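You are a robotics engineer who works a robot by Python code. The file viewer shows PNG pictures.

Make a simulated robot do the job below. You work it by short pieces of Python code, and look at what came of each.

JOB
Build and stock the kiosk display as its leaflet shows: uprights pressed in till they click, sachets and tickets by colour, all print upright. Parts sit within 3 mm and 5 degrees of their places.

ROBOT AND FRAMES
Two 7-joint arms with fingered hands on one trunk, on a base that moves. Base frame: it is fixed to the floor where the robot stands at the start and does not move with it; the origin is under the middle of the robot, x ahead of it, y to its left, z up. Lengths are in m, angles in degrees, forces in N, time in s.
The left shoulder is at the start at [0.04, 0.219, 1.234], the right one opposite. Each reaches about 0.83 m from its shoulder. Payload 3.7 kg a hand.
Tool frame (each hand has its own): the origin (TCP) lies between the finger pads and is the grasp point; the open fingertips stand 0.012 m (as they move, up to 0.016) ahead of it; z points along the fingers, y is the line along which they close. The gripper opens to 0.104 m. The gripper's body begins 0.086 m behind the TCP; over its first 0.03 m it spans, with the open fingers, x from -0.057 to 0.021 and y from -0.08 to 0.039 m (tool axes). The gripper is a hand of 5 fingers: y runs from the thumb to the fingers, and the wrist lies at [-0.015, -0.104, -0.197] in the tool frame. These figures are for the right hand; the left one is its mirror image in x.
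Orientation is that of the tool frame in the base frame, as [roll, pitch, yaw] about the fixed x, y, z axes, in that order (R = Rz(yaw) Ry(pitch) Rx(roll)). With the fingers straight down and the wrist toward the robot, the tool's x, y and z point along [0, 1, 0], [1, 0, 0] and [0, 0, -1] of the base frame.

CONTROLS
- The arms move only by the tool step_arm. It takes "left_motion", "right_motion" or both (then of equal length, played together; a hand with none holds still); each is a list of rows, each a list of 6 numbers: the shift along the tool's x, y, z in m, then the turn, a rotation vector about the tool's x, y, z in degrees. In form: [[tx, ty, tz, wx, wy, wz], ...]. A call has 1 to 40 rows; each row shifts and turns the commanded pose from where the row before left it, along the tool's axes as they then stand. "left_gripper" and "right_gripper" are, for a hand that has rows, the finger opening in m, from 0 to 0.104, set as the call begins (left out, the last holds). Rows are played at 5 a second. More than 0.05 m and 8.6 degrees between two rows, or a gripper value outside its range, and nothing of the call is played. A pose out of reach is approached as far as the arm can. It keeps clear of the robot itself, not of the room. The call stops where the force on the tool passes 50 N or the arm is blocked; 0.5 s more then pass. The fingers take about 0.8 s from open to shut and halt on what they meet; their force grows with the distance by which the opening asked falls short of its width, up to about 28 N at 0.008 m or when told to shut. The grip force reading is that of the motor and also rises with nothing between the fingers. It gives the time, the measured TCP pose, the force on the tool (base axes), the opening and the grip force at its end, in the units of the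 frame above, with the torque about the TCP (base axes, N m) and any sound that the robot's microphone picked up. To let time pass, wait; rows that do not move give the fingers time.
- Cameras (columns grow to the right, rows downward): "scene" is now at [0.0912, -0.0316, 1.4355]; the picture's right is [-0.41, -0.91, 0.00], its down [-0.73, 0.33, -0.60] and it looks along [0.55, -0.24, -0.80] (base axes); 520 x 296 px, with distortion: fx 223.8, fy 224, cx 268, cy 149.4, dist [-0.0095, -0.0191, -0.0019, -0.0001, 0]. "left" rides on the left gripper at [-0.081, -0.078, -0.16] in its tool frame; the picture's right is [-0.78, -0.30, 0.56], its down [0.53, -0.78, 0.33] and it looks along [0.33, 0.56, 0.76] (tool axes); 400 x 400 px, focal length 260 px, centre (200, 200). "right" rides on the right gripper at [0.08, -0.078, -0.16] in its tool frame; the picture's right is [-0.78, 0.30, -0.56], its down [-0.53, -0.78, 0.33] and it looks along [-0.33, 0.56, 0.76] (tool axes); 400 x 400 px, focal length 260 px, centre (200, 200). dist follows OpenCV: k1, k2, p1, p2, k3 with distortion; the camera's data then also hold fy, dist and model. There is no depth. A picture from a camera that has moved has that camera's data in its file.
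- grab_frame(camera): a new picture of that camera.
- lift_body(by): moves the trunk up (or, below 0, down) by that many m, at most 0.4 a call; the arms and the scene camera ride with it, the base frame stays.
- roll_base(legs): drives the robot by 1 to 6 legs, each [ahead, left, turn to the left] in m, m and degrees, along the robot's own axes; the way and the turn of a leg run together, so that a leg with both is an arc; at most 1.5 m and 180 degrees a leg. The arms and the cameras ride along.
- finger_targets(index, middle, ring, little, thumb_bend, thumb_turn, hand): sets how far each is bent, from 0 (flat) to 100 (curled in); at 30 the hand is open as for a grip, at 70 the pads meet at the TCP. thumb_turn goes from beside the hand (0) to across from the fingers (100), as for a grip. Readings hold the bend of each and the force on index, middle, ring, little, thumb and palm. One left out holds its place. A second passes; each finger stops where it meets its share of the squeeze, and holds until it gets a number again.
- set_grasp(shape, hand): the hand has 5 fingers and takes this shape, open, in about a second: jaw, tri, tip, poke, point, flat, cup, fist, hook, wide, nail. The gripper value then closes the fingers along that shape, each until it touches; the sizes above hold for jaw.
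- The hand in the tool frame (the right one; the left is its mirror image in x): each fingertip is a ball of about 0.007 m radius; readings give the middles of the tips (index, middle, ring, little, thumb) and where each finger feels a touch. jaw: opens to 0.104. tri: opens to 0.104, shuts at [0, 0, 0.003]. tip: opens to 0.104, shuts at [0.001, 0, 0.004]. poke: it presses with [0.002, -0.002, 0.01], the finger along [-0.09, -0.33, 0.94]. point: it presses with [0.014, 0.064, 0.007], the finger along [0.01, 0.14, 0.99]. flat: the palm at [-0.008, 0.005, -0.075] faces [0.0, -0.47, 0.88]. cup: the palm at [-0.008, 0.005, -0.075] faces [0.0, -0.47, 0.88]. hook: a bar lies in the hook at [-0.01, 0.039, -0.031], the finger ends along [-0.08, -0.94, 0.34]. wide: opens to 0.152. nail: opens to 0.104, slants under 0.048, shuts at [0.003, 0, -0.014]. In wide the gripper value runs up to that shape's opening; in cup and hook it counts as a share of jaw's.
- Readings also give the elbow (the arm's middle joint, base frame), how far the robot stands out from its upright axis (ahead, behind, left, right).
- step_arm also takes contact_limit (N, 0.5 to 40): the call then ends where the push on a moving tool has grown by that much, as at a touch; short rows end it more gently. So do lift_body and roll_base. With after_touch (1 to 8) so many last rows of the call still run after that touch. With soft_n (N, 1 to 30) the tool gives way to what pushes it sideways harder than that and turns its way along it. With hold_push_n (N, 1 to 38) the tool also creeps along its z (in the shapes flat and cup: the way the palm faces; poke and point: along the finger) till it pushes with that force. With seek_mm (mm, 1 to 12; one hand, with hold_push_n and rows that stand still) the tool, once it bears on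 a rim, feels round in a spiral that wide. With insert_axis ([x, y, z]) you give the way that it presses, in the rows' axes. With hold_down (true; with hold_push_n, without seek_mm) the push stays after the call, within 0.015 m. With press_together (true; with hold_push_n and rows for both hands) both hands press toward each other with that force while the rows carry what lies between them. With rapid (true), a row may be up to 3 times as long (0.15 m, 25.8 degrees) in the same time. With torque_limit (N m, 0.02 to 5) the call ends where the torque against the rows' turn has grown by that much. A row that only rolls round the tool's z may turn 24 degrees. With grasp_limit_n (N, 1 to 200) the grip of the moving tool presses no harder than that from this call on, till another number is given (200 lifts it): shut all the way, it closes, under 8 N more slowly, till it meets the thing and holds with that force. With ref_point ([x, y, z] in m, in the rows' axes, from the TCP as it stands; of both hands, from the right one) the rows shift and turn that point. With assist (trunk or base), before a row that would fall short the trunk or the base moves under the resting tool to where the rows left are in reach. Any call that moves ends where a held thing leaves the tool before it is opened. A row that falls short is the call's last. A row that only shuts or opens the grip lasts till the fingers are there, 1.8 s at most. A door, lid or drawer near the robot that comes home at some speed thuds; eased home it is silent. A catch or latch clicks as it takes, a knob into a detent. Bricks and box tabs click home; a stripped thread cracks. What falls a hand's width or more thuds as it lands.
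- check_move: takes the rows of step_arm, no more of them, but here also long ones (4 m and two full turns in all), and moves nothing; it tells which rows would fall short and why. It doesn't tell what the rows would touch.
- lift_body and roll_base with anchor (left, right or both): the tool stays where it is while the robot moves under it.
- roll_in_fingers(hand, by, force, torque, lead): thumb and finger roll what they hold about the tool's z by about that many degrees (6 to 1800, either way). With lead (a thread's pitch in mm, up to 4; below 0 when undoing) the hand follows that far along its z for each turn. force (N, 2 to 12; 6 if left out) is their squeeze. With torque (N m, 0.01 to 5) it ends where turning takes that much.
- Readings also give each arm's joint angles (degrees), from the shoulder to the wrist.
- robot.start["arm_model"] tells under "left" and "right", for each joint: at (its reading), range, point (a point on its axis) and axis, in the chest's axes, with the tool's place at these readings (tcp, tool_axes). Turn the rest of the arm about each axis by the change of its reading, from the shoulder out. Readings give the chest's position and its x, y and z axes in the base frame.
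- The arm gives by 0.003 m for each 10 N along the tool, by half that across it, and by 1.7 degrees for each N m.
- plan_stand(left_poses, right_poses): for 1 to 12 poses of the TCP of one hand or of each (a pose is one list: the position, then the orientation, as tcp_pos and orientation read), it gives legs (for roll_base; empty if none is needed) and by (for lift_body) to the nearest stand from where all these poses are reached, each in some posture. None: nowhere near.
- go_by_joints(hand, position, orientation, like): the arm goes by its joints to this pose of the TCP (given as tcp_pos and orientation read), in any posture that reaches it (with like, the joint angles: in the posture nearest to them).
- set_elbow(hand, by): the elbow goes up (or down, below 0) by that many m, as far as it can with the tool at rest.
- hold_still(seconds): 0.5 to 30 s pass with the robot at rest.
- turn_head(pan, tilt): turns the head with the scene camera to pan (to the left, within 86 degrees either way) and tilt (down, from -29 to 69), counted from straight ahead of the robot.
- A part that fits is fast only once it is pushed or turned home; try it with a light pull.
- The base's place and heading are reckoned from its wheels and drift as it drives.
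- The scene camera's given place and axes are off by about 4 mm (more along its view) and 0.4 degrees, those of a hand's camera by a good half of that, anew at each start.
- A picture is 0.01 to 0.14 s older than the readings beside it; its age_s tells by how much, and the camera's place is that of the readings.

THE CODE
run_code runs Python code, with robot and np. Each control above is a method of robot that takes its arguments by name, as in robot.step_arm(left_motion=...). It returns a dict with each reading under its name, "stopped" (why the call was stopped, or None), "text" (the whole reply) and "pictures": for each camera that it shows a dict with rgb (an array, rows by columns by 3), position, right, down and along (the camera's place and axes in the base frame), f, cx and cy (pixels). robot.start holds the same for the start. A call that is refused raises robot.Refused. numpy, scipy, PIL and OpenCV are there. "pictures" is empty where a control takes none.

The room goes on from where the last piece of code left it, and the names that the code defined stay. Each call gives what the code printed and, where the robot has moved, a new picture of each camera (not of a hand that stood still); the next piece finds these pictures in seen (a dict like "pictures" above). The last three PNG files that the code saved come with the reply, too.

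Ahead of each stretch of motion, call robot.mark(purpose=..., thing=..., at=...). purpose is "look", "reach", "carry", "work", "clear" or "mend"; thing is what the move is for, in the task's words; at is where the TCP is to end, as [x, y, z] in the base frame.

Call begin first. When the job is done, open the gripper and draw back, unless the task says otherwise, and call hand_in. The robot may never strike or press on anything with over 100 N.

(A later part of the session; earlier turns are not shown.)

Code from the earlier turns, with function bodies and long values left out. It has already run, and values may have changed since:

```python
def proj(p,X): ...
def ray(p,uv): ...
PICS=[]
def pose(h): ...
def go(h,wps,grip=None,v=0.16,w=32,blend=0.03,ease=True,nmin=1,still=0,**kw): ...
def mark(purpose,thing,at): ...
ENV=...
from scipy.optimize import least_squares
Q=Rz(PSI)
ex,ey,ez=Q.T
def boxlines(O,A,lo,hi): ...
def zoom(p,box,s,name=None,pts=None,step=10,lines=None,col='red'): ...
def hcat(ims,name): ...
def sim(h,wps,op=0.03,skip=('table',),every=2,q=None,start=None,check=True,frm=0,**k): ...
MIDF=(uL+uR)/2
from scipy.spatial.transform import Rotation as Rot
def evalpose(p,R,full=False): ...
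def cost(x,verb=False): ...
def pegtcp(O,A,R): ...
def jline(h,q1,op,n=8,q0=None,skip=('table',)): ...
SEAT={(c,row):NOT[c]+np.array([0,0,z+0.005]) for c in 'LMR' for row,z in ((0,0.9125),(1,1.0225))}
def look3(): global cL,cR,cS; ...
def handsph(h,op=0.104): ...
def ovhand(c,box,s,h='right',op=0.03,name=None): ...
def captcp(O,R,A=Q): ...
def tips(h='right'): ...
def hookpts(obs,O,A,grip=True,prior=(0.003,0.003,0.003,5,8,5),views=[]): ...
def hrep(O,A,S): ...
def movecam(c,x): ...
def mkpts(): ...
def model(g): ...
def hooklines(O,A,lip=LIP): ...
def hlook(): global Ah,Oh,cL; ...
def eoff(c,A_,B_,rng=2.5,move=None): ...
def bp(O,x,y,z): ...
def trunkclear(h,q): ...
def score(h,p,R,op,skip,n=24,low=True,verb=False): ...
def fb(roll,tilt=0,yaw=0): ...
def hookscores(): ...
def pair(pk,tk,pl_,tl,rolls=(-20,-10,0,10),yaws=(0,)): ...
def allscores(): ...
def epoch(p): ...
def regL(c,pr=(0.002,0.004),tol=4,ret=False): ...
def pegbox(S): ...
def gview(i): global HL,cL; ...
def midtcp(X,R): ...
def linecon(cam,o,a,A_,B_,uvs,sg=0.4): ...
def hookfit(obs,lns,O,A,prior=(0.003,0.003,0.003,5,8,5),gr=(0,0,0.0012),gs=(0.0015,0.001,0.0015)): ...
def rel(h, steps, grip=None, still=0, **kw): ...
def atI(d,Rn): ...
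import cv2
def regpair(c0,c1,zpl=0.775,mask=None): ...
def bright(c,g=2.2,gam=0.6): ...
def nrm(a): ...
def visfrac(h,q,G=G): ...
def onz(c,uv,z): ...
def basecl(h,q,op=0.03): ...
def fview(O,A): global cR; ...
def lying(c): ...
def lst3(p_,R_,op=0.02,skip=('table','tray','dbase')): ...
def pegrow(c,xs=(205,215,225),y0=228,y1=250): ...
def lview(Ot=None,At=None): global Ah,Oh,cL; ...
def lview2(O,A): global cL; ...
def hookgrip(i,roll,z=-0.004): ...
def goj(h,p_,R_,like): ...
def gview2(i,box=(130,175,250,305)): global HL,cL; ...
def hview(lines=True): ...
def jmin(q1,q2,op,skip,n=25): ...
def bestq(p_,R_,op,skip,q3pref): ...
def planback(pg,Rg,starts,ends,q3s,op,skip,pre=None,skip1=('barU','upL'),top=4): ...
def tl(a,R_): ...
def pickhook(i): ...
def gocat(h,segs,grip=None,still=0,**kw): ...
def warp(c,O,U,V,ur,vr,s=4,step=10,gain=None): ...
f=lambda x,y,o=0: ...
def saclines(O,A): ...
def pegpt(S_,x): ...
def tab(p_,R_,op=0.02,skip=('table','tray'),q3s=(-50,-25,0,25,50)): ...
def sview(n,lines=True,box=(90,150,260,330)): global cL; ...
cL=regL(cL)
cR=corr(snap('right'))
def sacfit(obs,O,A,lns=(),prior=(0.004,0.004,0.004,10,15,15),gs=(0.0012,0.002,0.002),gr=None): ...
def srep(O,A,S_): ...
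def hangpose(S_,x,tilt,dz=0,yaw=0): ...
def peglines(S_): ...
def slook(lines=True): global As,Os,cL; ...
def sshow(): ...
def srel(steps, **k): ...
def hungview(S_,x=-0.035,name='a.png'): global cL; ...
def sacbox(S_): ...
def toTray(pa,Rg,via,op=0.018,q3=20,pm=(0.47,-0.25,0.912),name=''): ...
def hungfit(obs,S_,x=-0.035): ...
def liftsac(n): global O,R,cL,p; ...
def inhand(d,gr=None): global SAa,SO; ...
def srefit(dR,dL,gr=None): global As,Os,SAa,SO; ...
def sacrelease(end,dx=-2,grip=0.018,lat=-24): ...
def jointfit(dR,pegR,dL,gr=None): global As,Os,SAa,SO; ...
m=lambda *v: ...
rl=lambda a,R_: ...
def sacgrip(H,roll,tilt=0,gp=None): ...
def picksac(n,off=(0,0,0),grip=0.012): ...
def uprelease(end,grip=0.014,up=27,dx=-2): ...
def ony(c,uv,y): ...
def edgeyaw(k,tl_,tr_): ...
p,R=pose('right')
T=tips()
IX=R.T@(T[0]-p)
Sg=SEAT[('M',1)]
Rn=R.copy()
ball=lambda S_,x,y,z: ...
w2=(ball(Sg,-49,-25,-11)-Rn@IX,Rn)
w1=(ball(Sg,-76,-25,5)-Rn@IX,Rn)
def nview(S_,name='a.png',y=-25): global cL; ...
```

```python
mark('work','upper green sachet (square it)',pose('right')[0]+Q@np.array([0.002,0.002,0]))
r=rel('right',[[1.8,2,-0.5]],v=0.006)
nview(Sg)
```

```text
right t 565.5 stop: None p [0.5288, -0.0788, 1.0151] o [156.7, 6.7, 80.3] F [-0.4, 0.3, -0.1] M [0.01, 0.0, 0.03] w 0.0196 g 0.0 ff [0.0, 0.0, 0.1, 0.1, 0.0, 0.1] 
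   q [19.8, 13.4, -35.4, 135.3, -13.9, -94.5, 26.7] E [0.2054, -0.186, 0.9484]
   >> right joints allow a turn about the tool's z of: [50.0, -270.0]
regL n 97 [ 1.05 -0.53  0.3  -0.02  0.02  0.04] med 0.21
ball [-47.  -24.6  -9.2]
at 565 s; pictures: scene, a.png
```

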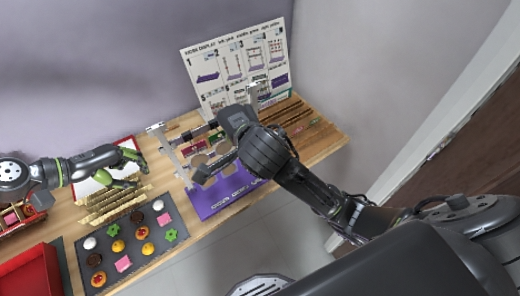

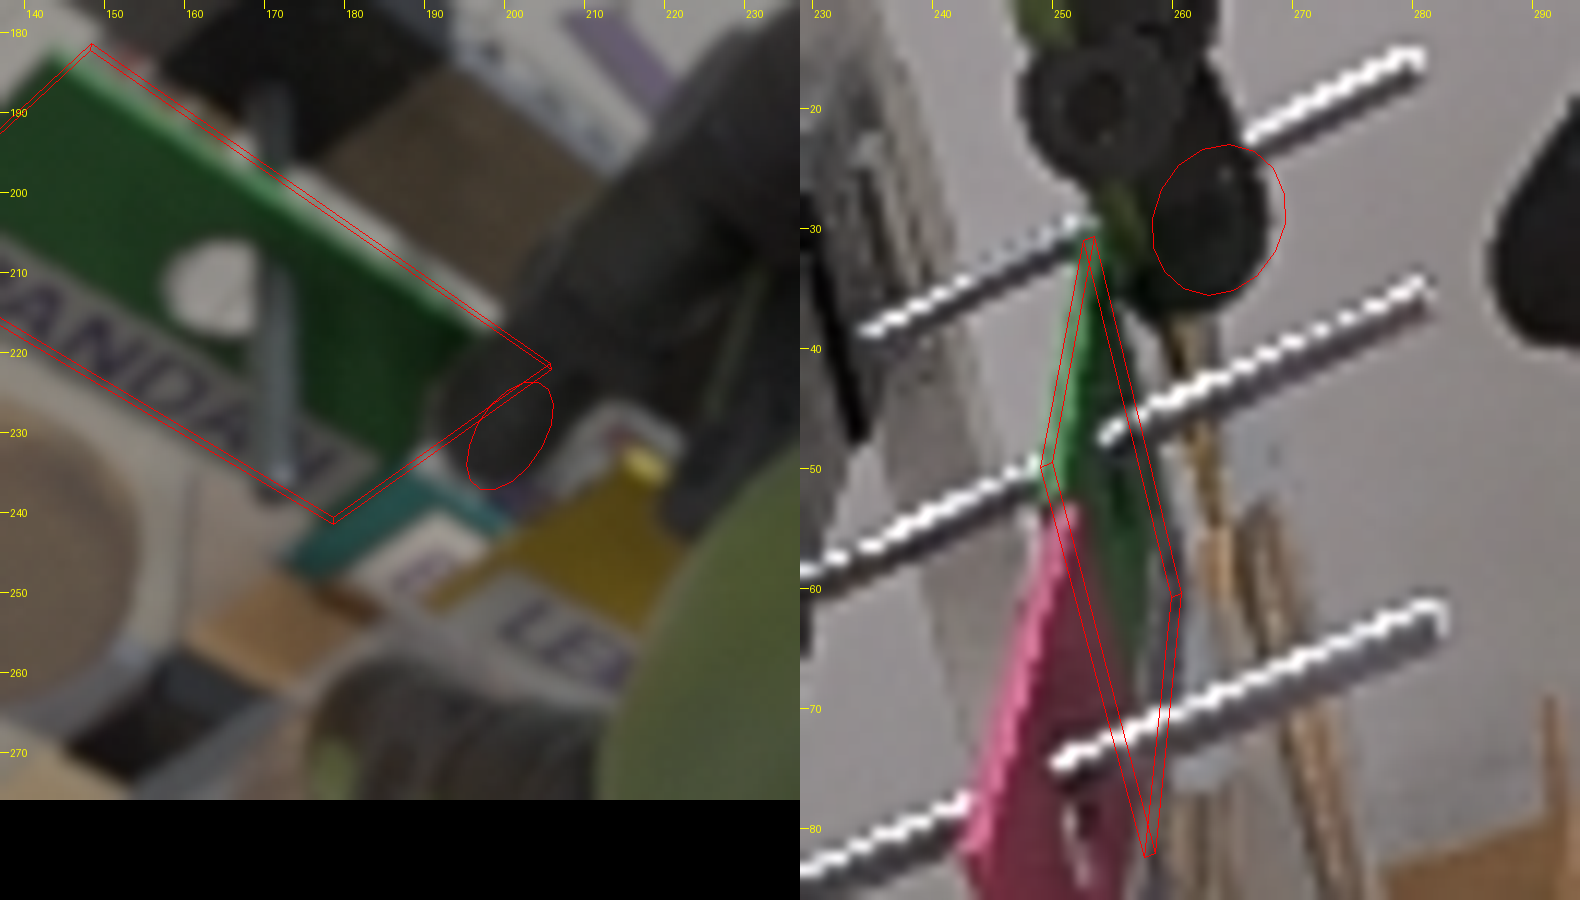

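```python
Sp=SEAT[('L',0)]; IX2=np.array([0.004,0.059,0.003]); Rn2=tl(12,Rn)
p,R=pose('right')
W=[(p+Q@np.array([-0.035,0,0.002]),Rn),(ball(Sp,-105,-15,45)-Rn2@IX2,Rn2),(ball(Sp,-88,27,-8)-Rn2@IX2,Rn2),(ball(Sp,-56,27,-17)-Rn2@IX2,Rn2)]
qe,pe=sim('right',W,op=0.104,skip=('table',),every=1,v=0.12,blend=0.015)
Sy=SEAT[('R',0)]
W2=[(ball(Sp,-85,27,-17)-Rn2@IX2,Rn2),(ball(Sy,-85,-24,-17)-Rn2@IX2,Rn2),(ball(Sy,-50,-24,-17)-Rn2@IX2,Rn2)]
qe2,pe2=sim('right',W2,op=0.104,skip=('table',),every=2,v=0.12,blend=0.015,start=pe,q=qe)
```

```text
14 rows: every row is in reach
   [ 0.529 -0.079  1.015] [ 20  14 -35 135 -14 -94  27] e0.000 E [ 0.2  -0.19  0.95] (0.001, 'barU:0')
   [ 0.524 -0.079  1.015] [ 19  14 -35 136 -14 -94  27] e0.000 E [ 0.2  -0.19  0.95] (0.003, 'barU:0')
   [ 0.51  -0.078  1.016] [ 18  14 -36 139 -15 -96  27] e0.000 E [ 0.19 -0.19  0.94] (0.008, 'sacM1:0')
   [ 0.492 -0.073  1.012] [ 15  15 -38 142 -18 -96  28] e0.000 E [ 0.18 -0.19  0.94] (0.005, 'sacM1:0')
   [ 0.482 -0.059  0.998] [ 10  16 -42 142 -24 -92  31] e0.000 E [ 0.15 -0.19  0.93] (-0.003, 'pegM1:0')
   [ 0.472 -0.045  0.982] [  6  17 -47 141 -32 -87  35] e0.000 E [ 0.13 -0.18  0.93] (-0.002, 'pegM1:0')
   [ 0.462 -0.03   0.967] [  2  17 -51 140 -39 -82  39] e0.000 E [ 0.11 -0.18  0.93] (0.018, 'pegM1:0')
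   [ 0.453 -0.015  0.951] [ -2  18 -55 138 -47 -78  44] e0.000 E [ 0.09 -0.18  0.93] (0.035, 'pegL1:1')
   [ 0.443 -0.001  0.936] [ -5  18 -58 134 -54 -75  49] e0.000 E [ 0.07 -0.17  0.93] (0.041, 'pegL1:1')
   [0.444 0.014 0.919] [ -6  17 -60 130 -58 -73  53] e0.000 E [ 0.07 -0.17  0.93] (0.047, 'pegL1:1')
   [0.45  0.028 0.901] [ -5  15 -61 125 -60 -71  56] e0.000 E [ 0.07 -0.16  0.92] (0.031, 'pegL0:0')
   [0.457 0.041 0.884] [ -5  13 -61 120 -62 -70  59] e0.000 E [ 0.07 -0.15  0.92] (0.022, 'pegL0:0')
   [0.472 0.045 0.874] [ -3  11 -61 116 -61 -69  60] e0.000 E [ 0.09 -0.14  0.92] (0.017, 'pegL0:0')
   [0.486 0.045 0.87 ] [ -1  11 -60 114 -60 -68  61] e0.000 E [ 0.09 -0.14  0.92] (0.009, 'sacL0:0')
   [0.49  0.045 0.869] [ -1  10 -59 113 -59 -67  61] e0.000 E [ 0.1  -0.14  0.92] (0.004, 'sacL0:0')
   [0.49  0.045 0.869] [ -1  10 -59 113 -59 -67  61] e0.000 E [ 0.1  -0.14  0.92] (0.004, 'sacL0:0')
   [0.473 0.045 0.869] [ -3  11 -61 115 -61 -68  61] e0.000 E [ 0.08 -0.14  0.92] (0.016, 'pegL0:0')
   [0.46  0.014 0.869] [ -5  18 -59 120 -60 -67  62] e0.000 E [ 0.07 -0.17  0.93] (0.011, 'pegL0:0')
   [ 0.458 -0.032  0.869] [ -6  25 -55 124 -55 -64  64] e0.000 E [ 0.06 -0.21  0.94] (0.018, 'pegM0:0')
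   [ 0.456 -0.078  0.869] [ -6  33 -51 126 -51 -61  68] e0.000 E [ 0.05 -0.25  0.96] (0.02, 'pegM0:0')
   [ 0.455 -0.123  0.869] [ -7  41 -46 128 -47 -58  73] e0.000 E [ 0.04 -0.29  0.99] (0.01, 'pegR0:0')
   [ 0.471 -0.15   0.869] [ -5  45 -44 125 -43 -54  74] e0.000 E [ 0.05 -0.3   1.  ] (0.013, 'pegR0:0')
   [ 0.489 -0.151  0.869] [ -2  43 -44 123 -41 -54  73] e0.000 E [ 0.06 -0.3   0.99] (0.0, 'sacR0:0')
at 565 s; pictures: scene
```

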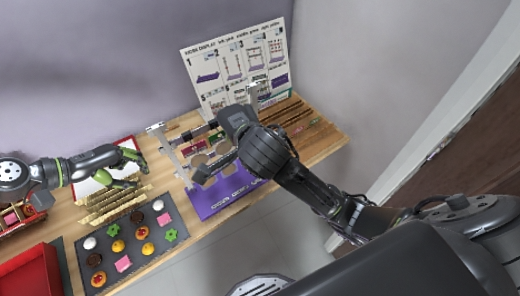

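```python
mark('reach','lower pink sachet (square it)',W[-1][0])
r=go('right',[(p+Q@np.array([-0.036,0,0.002]),Rn),(np.array([0.447,-0.008,0.94]),Rn2)],v=0.13,blend=0.015)
r=go('right',[(ball(Sp,-92,27,-8)-Rn2@IX2,Rn2),(ball(Sp,-60,27,-17)-Rn2@IX2,Rn2)],grip=0.104,v=0.1,blend=0.015,contact_limit=None) if False else go('right',[(ball(Sp,-92,27,-8)-Rn2@IX2,Rn2),(ball(Sp,-60,27,-17)-Rn2@IX2,Rn2)],grip=0.104,v=0.1,blend=0.015)
nview(Sp,y=25); p,R=pose('right'); print((tips()-p)@R*1e3)
```

```text
right t 567.7 stop: None p [0.4467, -0.0078, 0.939] o [144.9, 5.1, 79.0] F [-0.2, 0.0, -0.1] M [-0.02, -0.04, 0.0] w 0.0196 g 0.2 ff [0.0, 0.0, 0.0, 0.0, 0.1, 0.1] 
   q [-4.3, 18.8, -57.4, 135.3, -53.4, -74.9, 49.3] E [0.07, -0.1791, 0.9284]
   >> right joints allow a turn about the tool's z of: [40.0, -340.0]
right t 569.8 stop: None p [0.4869, 0.0433, 0.87] o [145.0, 5.2, 79.4] F [-0.3, 0.7, -0.3] M [0.02, 0.0, 0.0] w 0.102 g 0.1 ff [0.0, 0.0, 0.0, 0.0, 0.0, 0.1] 
   q [-1.4, 10.8, -59.6, 114.4, -59.0, -67.6, 60.2] E [0.0943, -0.1428, 0.9188]
   >> right joints allow a turn about the tool's z of: [40.0, -310.0]
regL n 103 [ 1.14 -0.53  0.27 -0.02  0.02  0.03] med 0.11
ball [-61.1  22.6 -16.7]
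[[  0.5  57.1   3.1]
 [ -8.1  -2.8 -46.7]
 [-25.4  -7.1 -54.5]
 [-34.7  -9.  -62.4]
 [ -0.5 -59.1   2.5]]
at 570 s; pictures: scene, right, a.png
```

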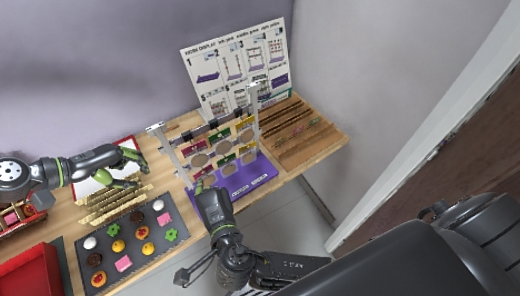

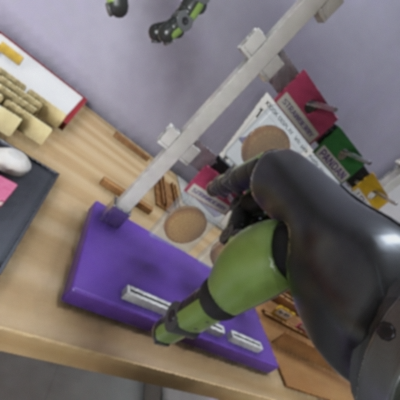

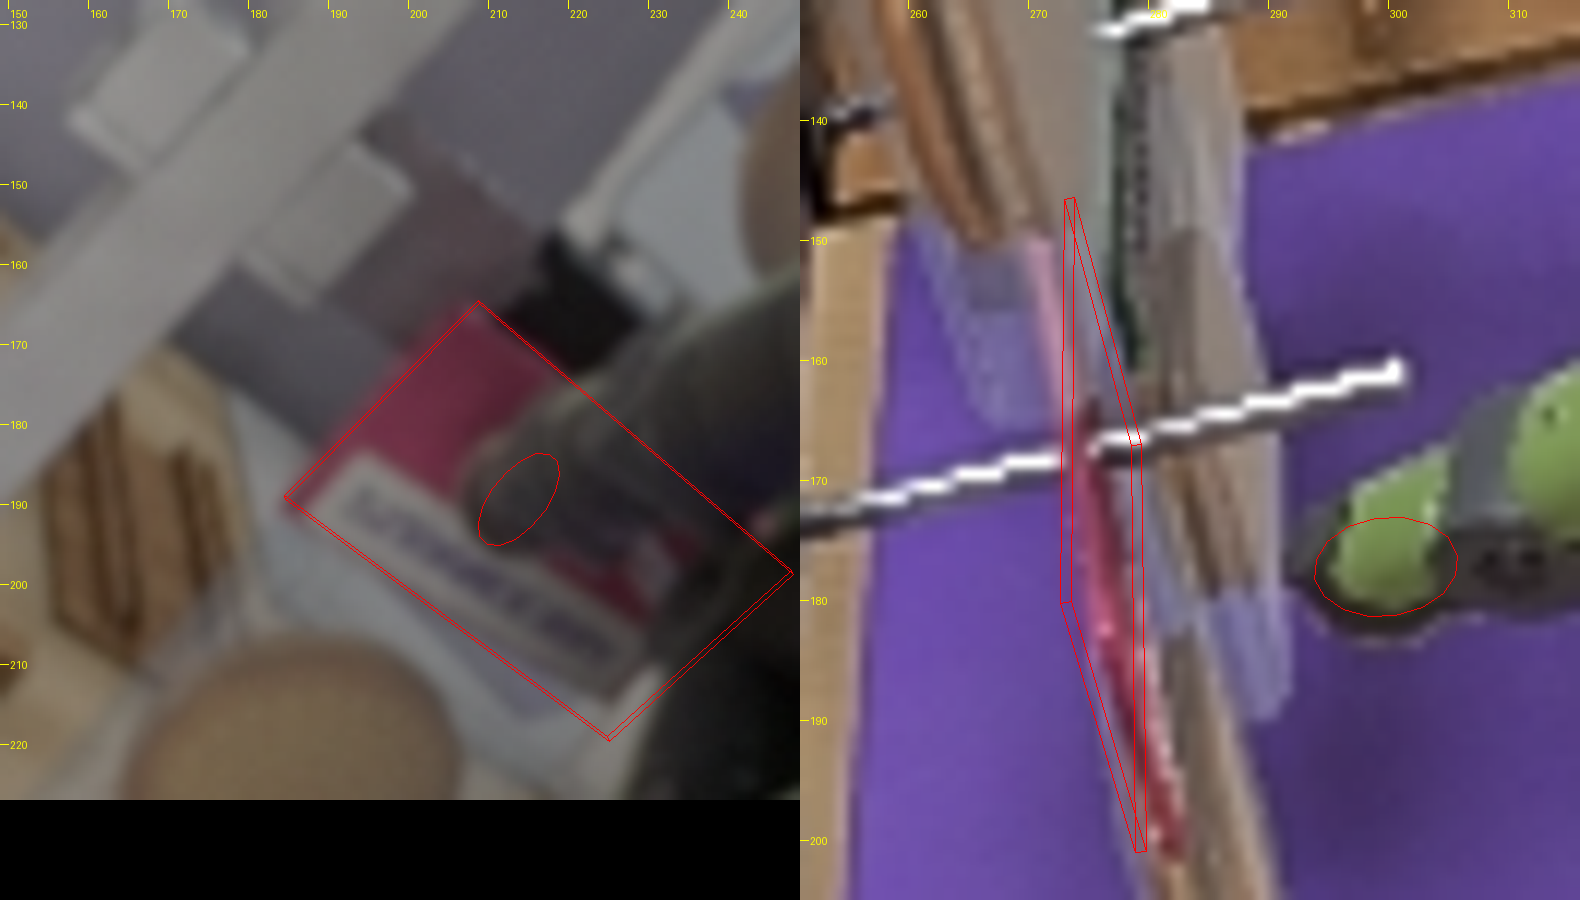

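```python
mark('work','lower pink sachet (square it)',pose('right')[0]+Q@np.array([0.016,0.003,0]))
r=gocat('right',[([(pose('right')[0]+Q@np.array([0.0115,0.003,0]),pose('right')[1])],dict(v=0.025)),([(pose('right')[0]+Q@np.array([0.0158,0.003,0]),pose('right')[1])],dict(v=0.007))])
nview(Sp,y=25)
```

```text
right t 572.1 stop: None p [0.5028, 0.0463, 0.8683] o [145.0, 5.2, 79.4] F [-0.3, 0.1, -0.2] M [-0.01, 0.01, 0.01] w 0.102 g 0.0 ff [0.1, 0.0, 0.1, 0.1, 0.1, 0.0] 
   q [0.5, 9.0, -58.7, 112.0, -57.8, -66.9, 59.7] E [0.1066, -0.137, 0.9185]
   >> right joints allow a turn about the tool's z of: [40.0, -310.0]
regL n 101 [ 1.17 -0.55  0.21 -0.03  0.03  0.03] med 0.13
ball [-45.3  26.2 -18.4]
at 572 s; pictures: scene, right, a.png
```

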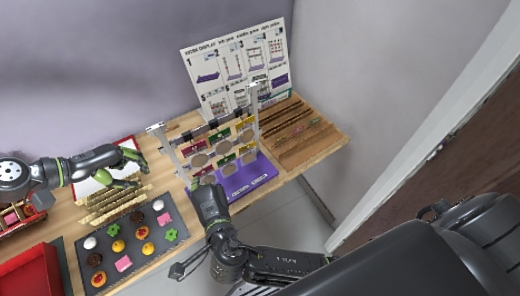

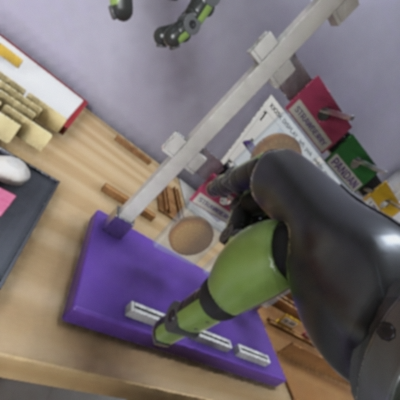

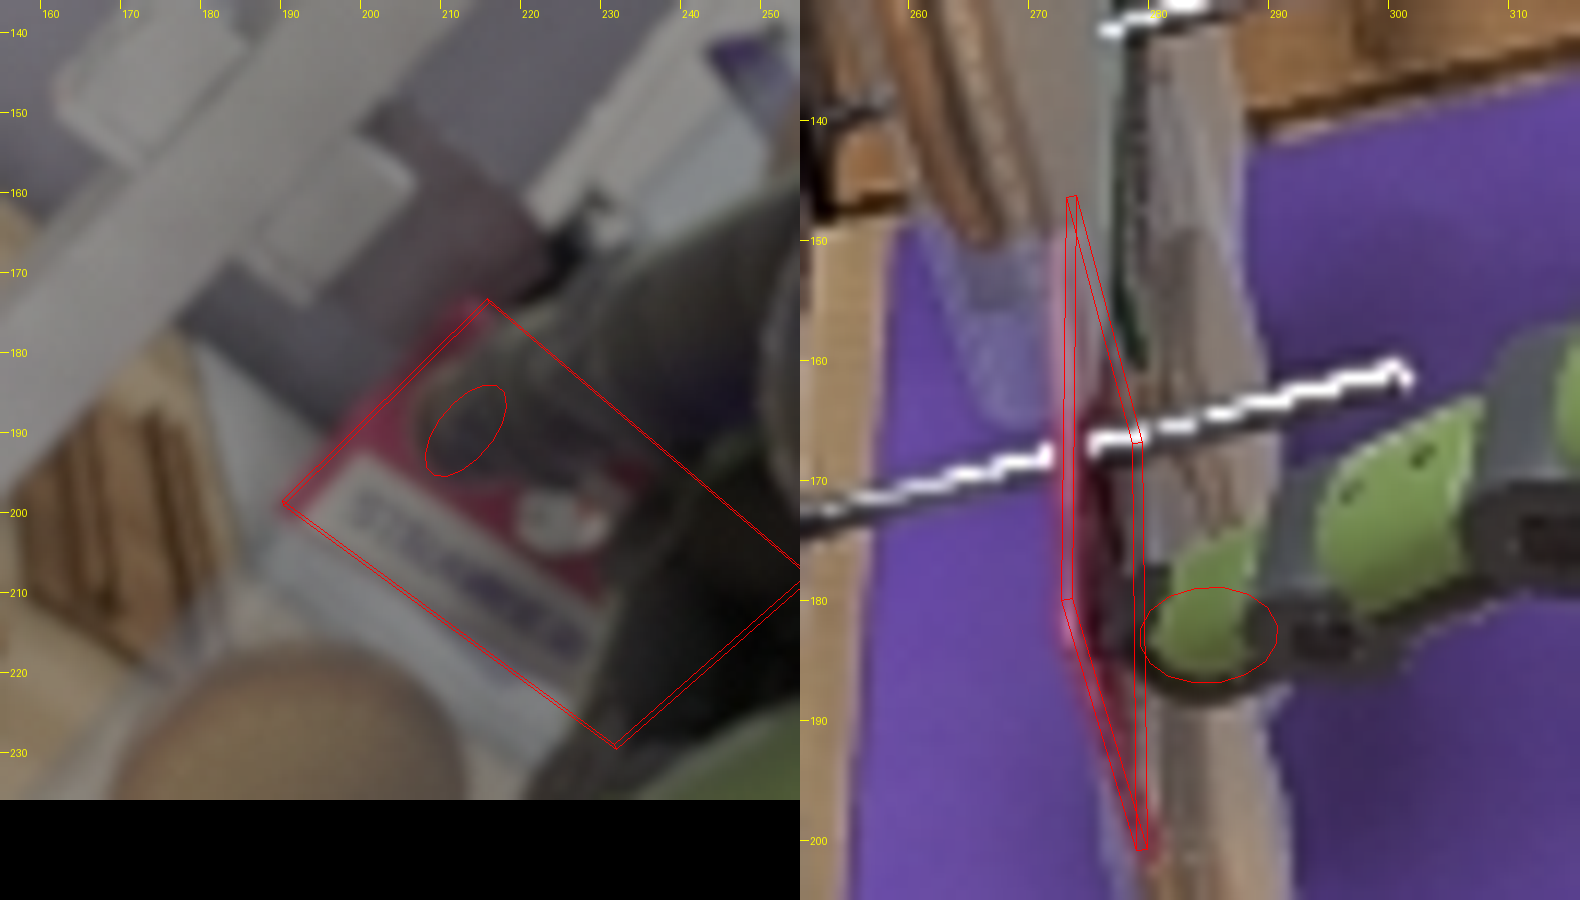

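```python
p,R=pose('right'); IX2=R.T@(tips()[0]-p)
W2=[(ball(Sp,-88,27,-20)-Rn2@IX2,Rn2),(ball(Sy,-88,-24,-20)-Rn2@IX2,Rn2),(ball(Sy,-55,-24,-18)-Rn2@IX2,Rn2)]
mark('reach','lower yellow sachet (square it)',W2[-1][0])
r=go('right',W2,v=0.13,blend=0.012)
nview(Sy,y=-10)
```

```text
right t 575.8 stop: None p [0.4865, -0.1476, 0.868] o [144.5, 4.9, 78.9] F [0.8, -0.4, 0.2] M [0.01, -0.03, -0.01] w 0.102 g 0.0 ff [0.0, 0.0, 0.1, 0.1, 0.0, 0.0] 
   q [-2.3, 42.5, -44.6, 123.8, -42.1, -54.9, 72.9] E [0.0609, -0.2984, 0.9889]
   >> right joints allow a turn about the tool's z of: [100.0, -310.0]
regL n 98 [ 0.85 -0.44 -0.4  -0.03 -0.06  0.07] med 0.18
ball [-54.4 -24.7 -18.2]
at 576 s; pictures: scene, right, a.png
```

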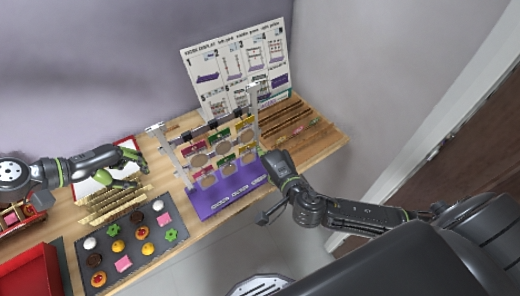

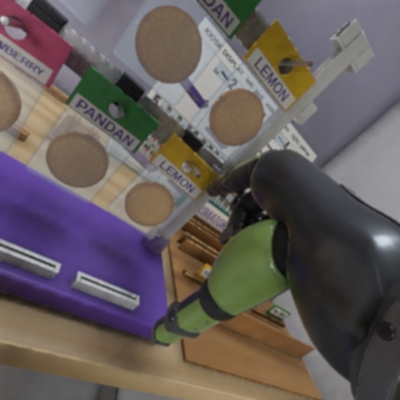

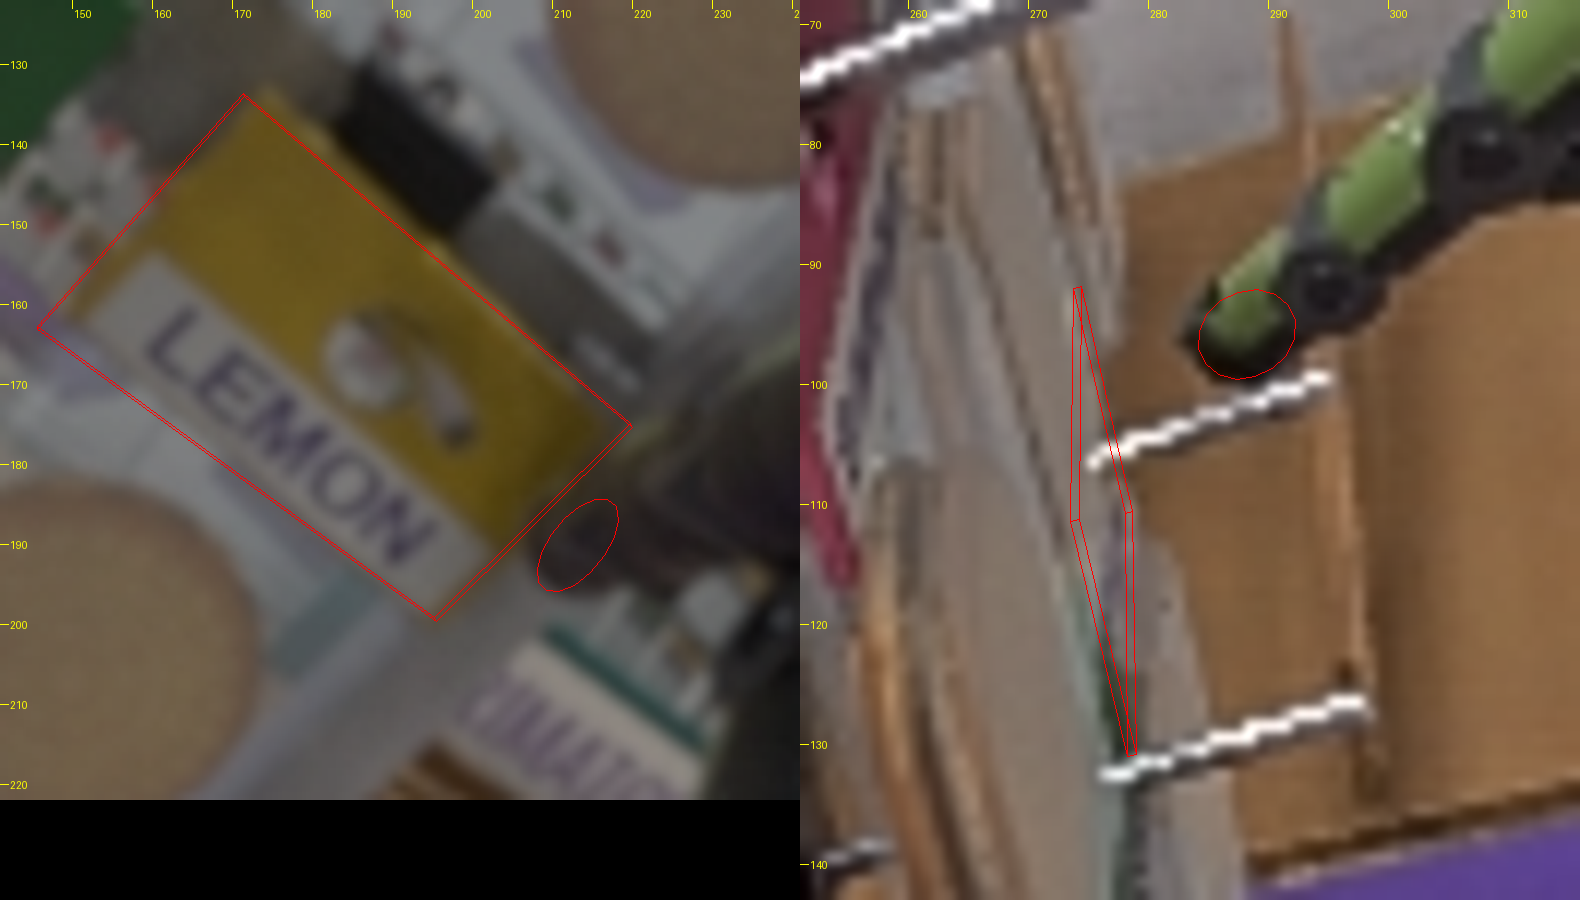

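```python
hungfit([(cR,{'TL':(174,133.3),'BL':(149.3,162),'H':(187.3,166.3),'lTL':(160,153),'lTR':(202.7,190.5),'BR':(195.5,199.7)})],Sy,x=-0.032)
cY0=cR
p,R=pose('right')
mark('work','lower yellow sachet (square it)',p+Q@np.array([0.0127,0,0]))
r=gocat('right',[([(p+Q@np.array([0.009,0.0005,0]),R)],dict(v=0.025)),([(p+Q@np.array([0.0127,0.0005,0]),R)],dict(v=0.007))])
nview(Sy,y=-10)
```

```text
fit mm [ 4.3 -3.7 -1.1] deg [ 1.99  1.77 -3.16] sd [4.6 1.9 1.2] [0.76 4.64 3.04] rms 0.98 n 18
[-0.3  1.  -2.1 -0.4  2.7 -0.4  0.4 -0.   0.4 -1.2 -0.5  1.1]
hole rel seat [-27.7  -3.7 -21.1] rpy [ 1.9  1.8 -3.1]
right t 577.9 stop: None p [0.4987, -0.1449, 0.8684] o [144.4, 4.9, 79.0] F [0.9, 0.3, 0.3] M [-0.01, -0.03, -0.01] w 0.102 g 0.0 ff [0.0, 0.0, 0.0, 0.0, 0.0, 0.0] 
   q [-0.2, 41.2, -44.6, 122.3, -40.4, -54.7, 71.4] E [0.0691, -0.2939, 0.9857]
   >> right joints allow a turn about the tool's z of: [90.0, -310.0]
regL n 101 [ 0.97 -0.41 -0.35 -0.03 -0.06  0.06] med 0.09
ball [-42.4 -21.4 -17.7]
at 578 s; pictures: scene, right, a.png
```

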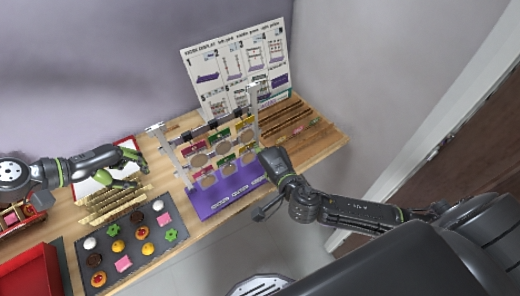

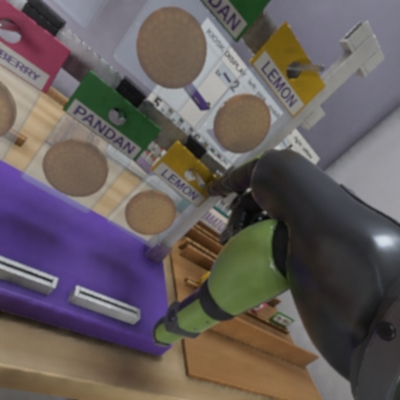

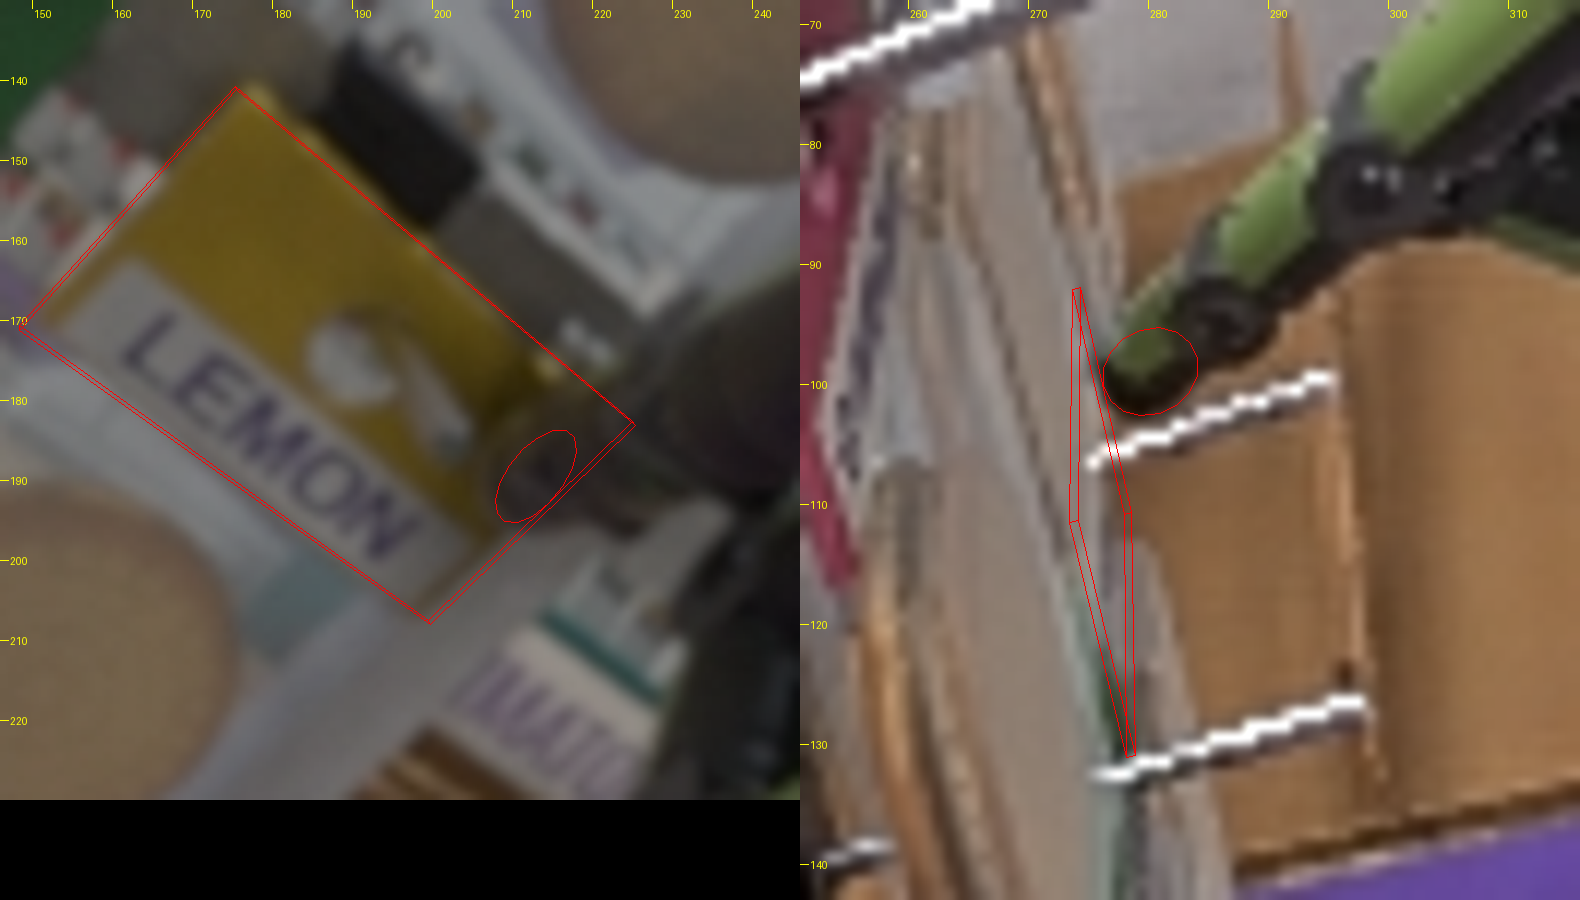

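```python
def onx(c,uv,x):
    d=ray(c,uv); d=d if np.ndim(d)==1 else d[1]
    t=(x-(c['position']-MIDF)@ex)/(d@ex); return c['position']+t*d
def trk(c0,c1,X,win=11):
    g0=cv2.cvtColor(c0['rgb'],cv2.COLOR_RGB2GRAY); g1=cv2.cvtColor(c1['rgb'],cv2.COLOR_RGB2GRAY)
    g1=np.clip(g1*(g0.mean()/g1.mean()),0,255).astype(np.uint8)
    u0=(proj(c0,X)-0.5).astype(np.float32); u1=(proj(c1,X)-0.5).astype(np.float32)
    uv,st,err=cv2.calcOpticalFlowPyrLK(g0,g1,u0,u1.copy(),winSize=(win,win),maxLevel=0,flags=cv2.OPTFLOW_USE_INITIAL_FLOW)
    return uv+0.5,st[:,0]==1
def dyaw(c0,c1):
    stat=[((80,107),-.035),((92,114),-.035),((105,122),-.035),((118,132),-.035),((132,142),-.035),((116,108),-.035),((92,68),-.035),((258,62),-.037),((270,78),-.037),((283,98),-.037),((275,20),-.037),((236,92),-.04),((211,118),-.04),((238,145),-.04),((188,131),0),((156,243),0)]
    Xs=np.array([onx(c0,uv,x) for uv,x in stat]); us,ok=trk(c0,c1,Xs)
    mv=[(174,134),(160,153),(162,165),(169,169),(176,175),(183,181),(191,187),(150,162),(183,165),(195,198)]
    Xm=np.array([onx(c0,uv,-0.032) for uv in mv]); um,okm=trk(c0,c1,Xm,9); piv=pegpt(Sy,-0.032)
    def f(x):
        c=movecam(c1,x[:6]); Rr=Q@Rot.from_rotvec(x[6:9]).as_matrix()@Q.T
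        return np.r_[((proj(c,Xs)-us)[ok]/0.2).ravel(),((proj(c,(Xm-piv)@Rr.T+piv+ex*x[9])-um)[okm]/0.2).ravel(),x[:3]/0.002,x[3:6]/0.003,x[6:8]/0.01,x[9]/0.0005]
    s_=least_squares(f,np.zeros(10),loss='soft_l1',x_scale=0.001); print('cam',(s_.x[:3]*1e3).round(1),'rot',np.degrees(s_.x[6:9]).round(1),'dx',round(s_.x[9]*1e3,1),'med',np.median(np.abs(s_.fun)).round(2))
dyaw(cY0,cR)
```

```text
cam [ 0.4 -0.9 -0.4] rot [ 0.1 -0.1  5.5] dx 0.2 med 0.68
at 578 s; pictures: none, as the robot has not moved
```

```python
p,R=pose('right')
Lh=[(p+R@np.array([x,0.041,-0.03]),p+R@np.array([x,0.041,-0.10])) for x in (0.01,-0.02,-0.045)]+[(p+R@np.array([0.01,0.0,z]),p+R@np.array([0.01,0.06,z])) for z in (-0.04,-0.06,-0.08,-0.10)]
zoom(cL,(250,0,400,150),8,'a.png',step=10,lines=Lh)
zoom(cL,(305,135,360,255),11,'b.png',step=5)
zoom(bright(cR,1.3,0.85),(0,230,160,340),9,'c.png',step=10)
print(len(PICS),[ (i,PICS[i].get('cam'),PICS[i].get('t')) for i in range(len(PICS)-12,len(PICS))], PICS[-1].keys())
```

```text
537 [(525, 'left', 569.8), (526, 'scene', 569.8), (527, 'right', 569.8), (528, 'left', 572.1), (529, 'scene', 572.1), (530, 'right', 572.1), (531, 'left', 575.8), (532, 'scene', 575.8), (533, 'right', 575.8), (534, 'left', 577.9), (535, 'scene', 577.9), (536, 'right', 577.9)] dict_keys(['position', 'right', 'down', 'along', 'f', 'cx', 'cy', 'age_s', 'rgb', 'cam', 't', 'tcp', 'id', 'pos0', 'M0'])
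at 578 s; pictures: a.png, b.png, c.png
```

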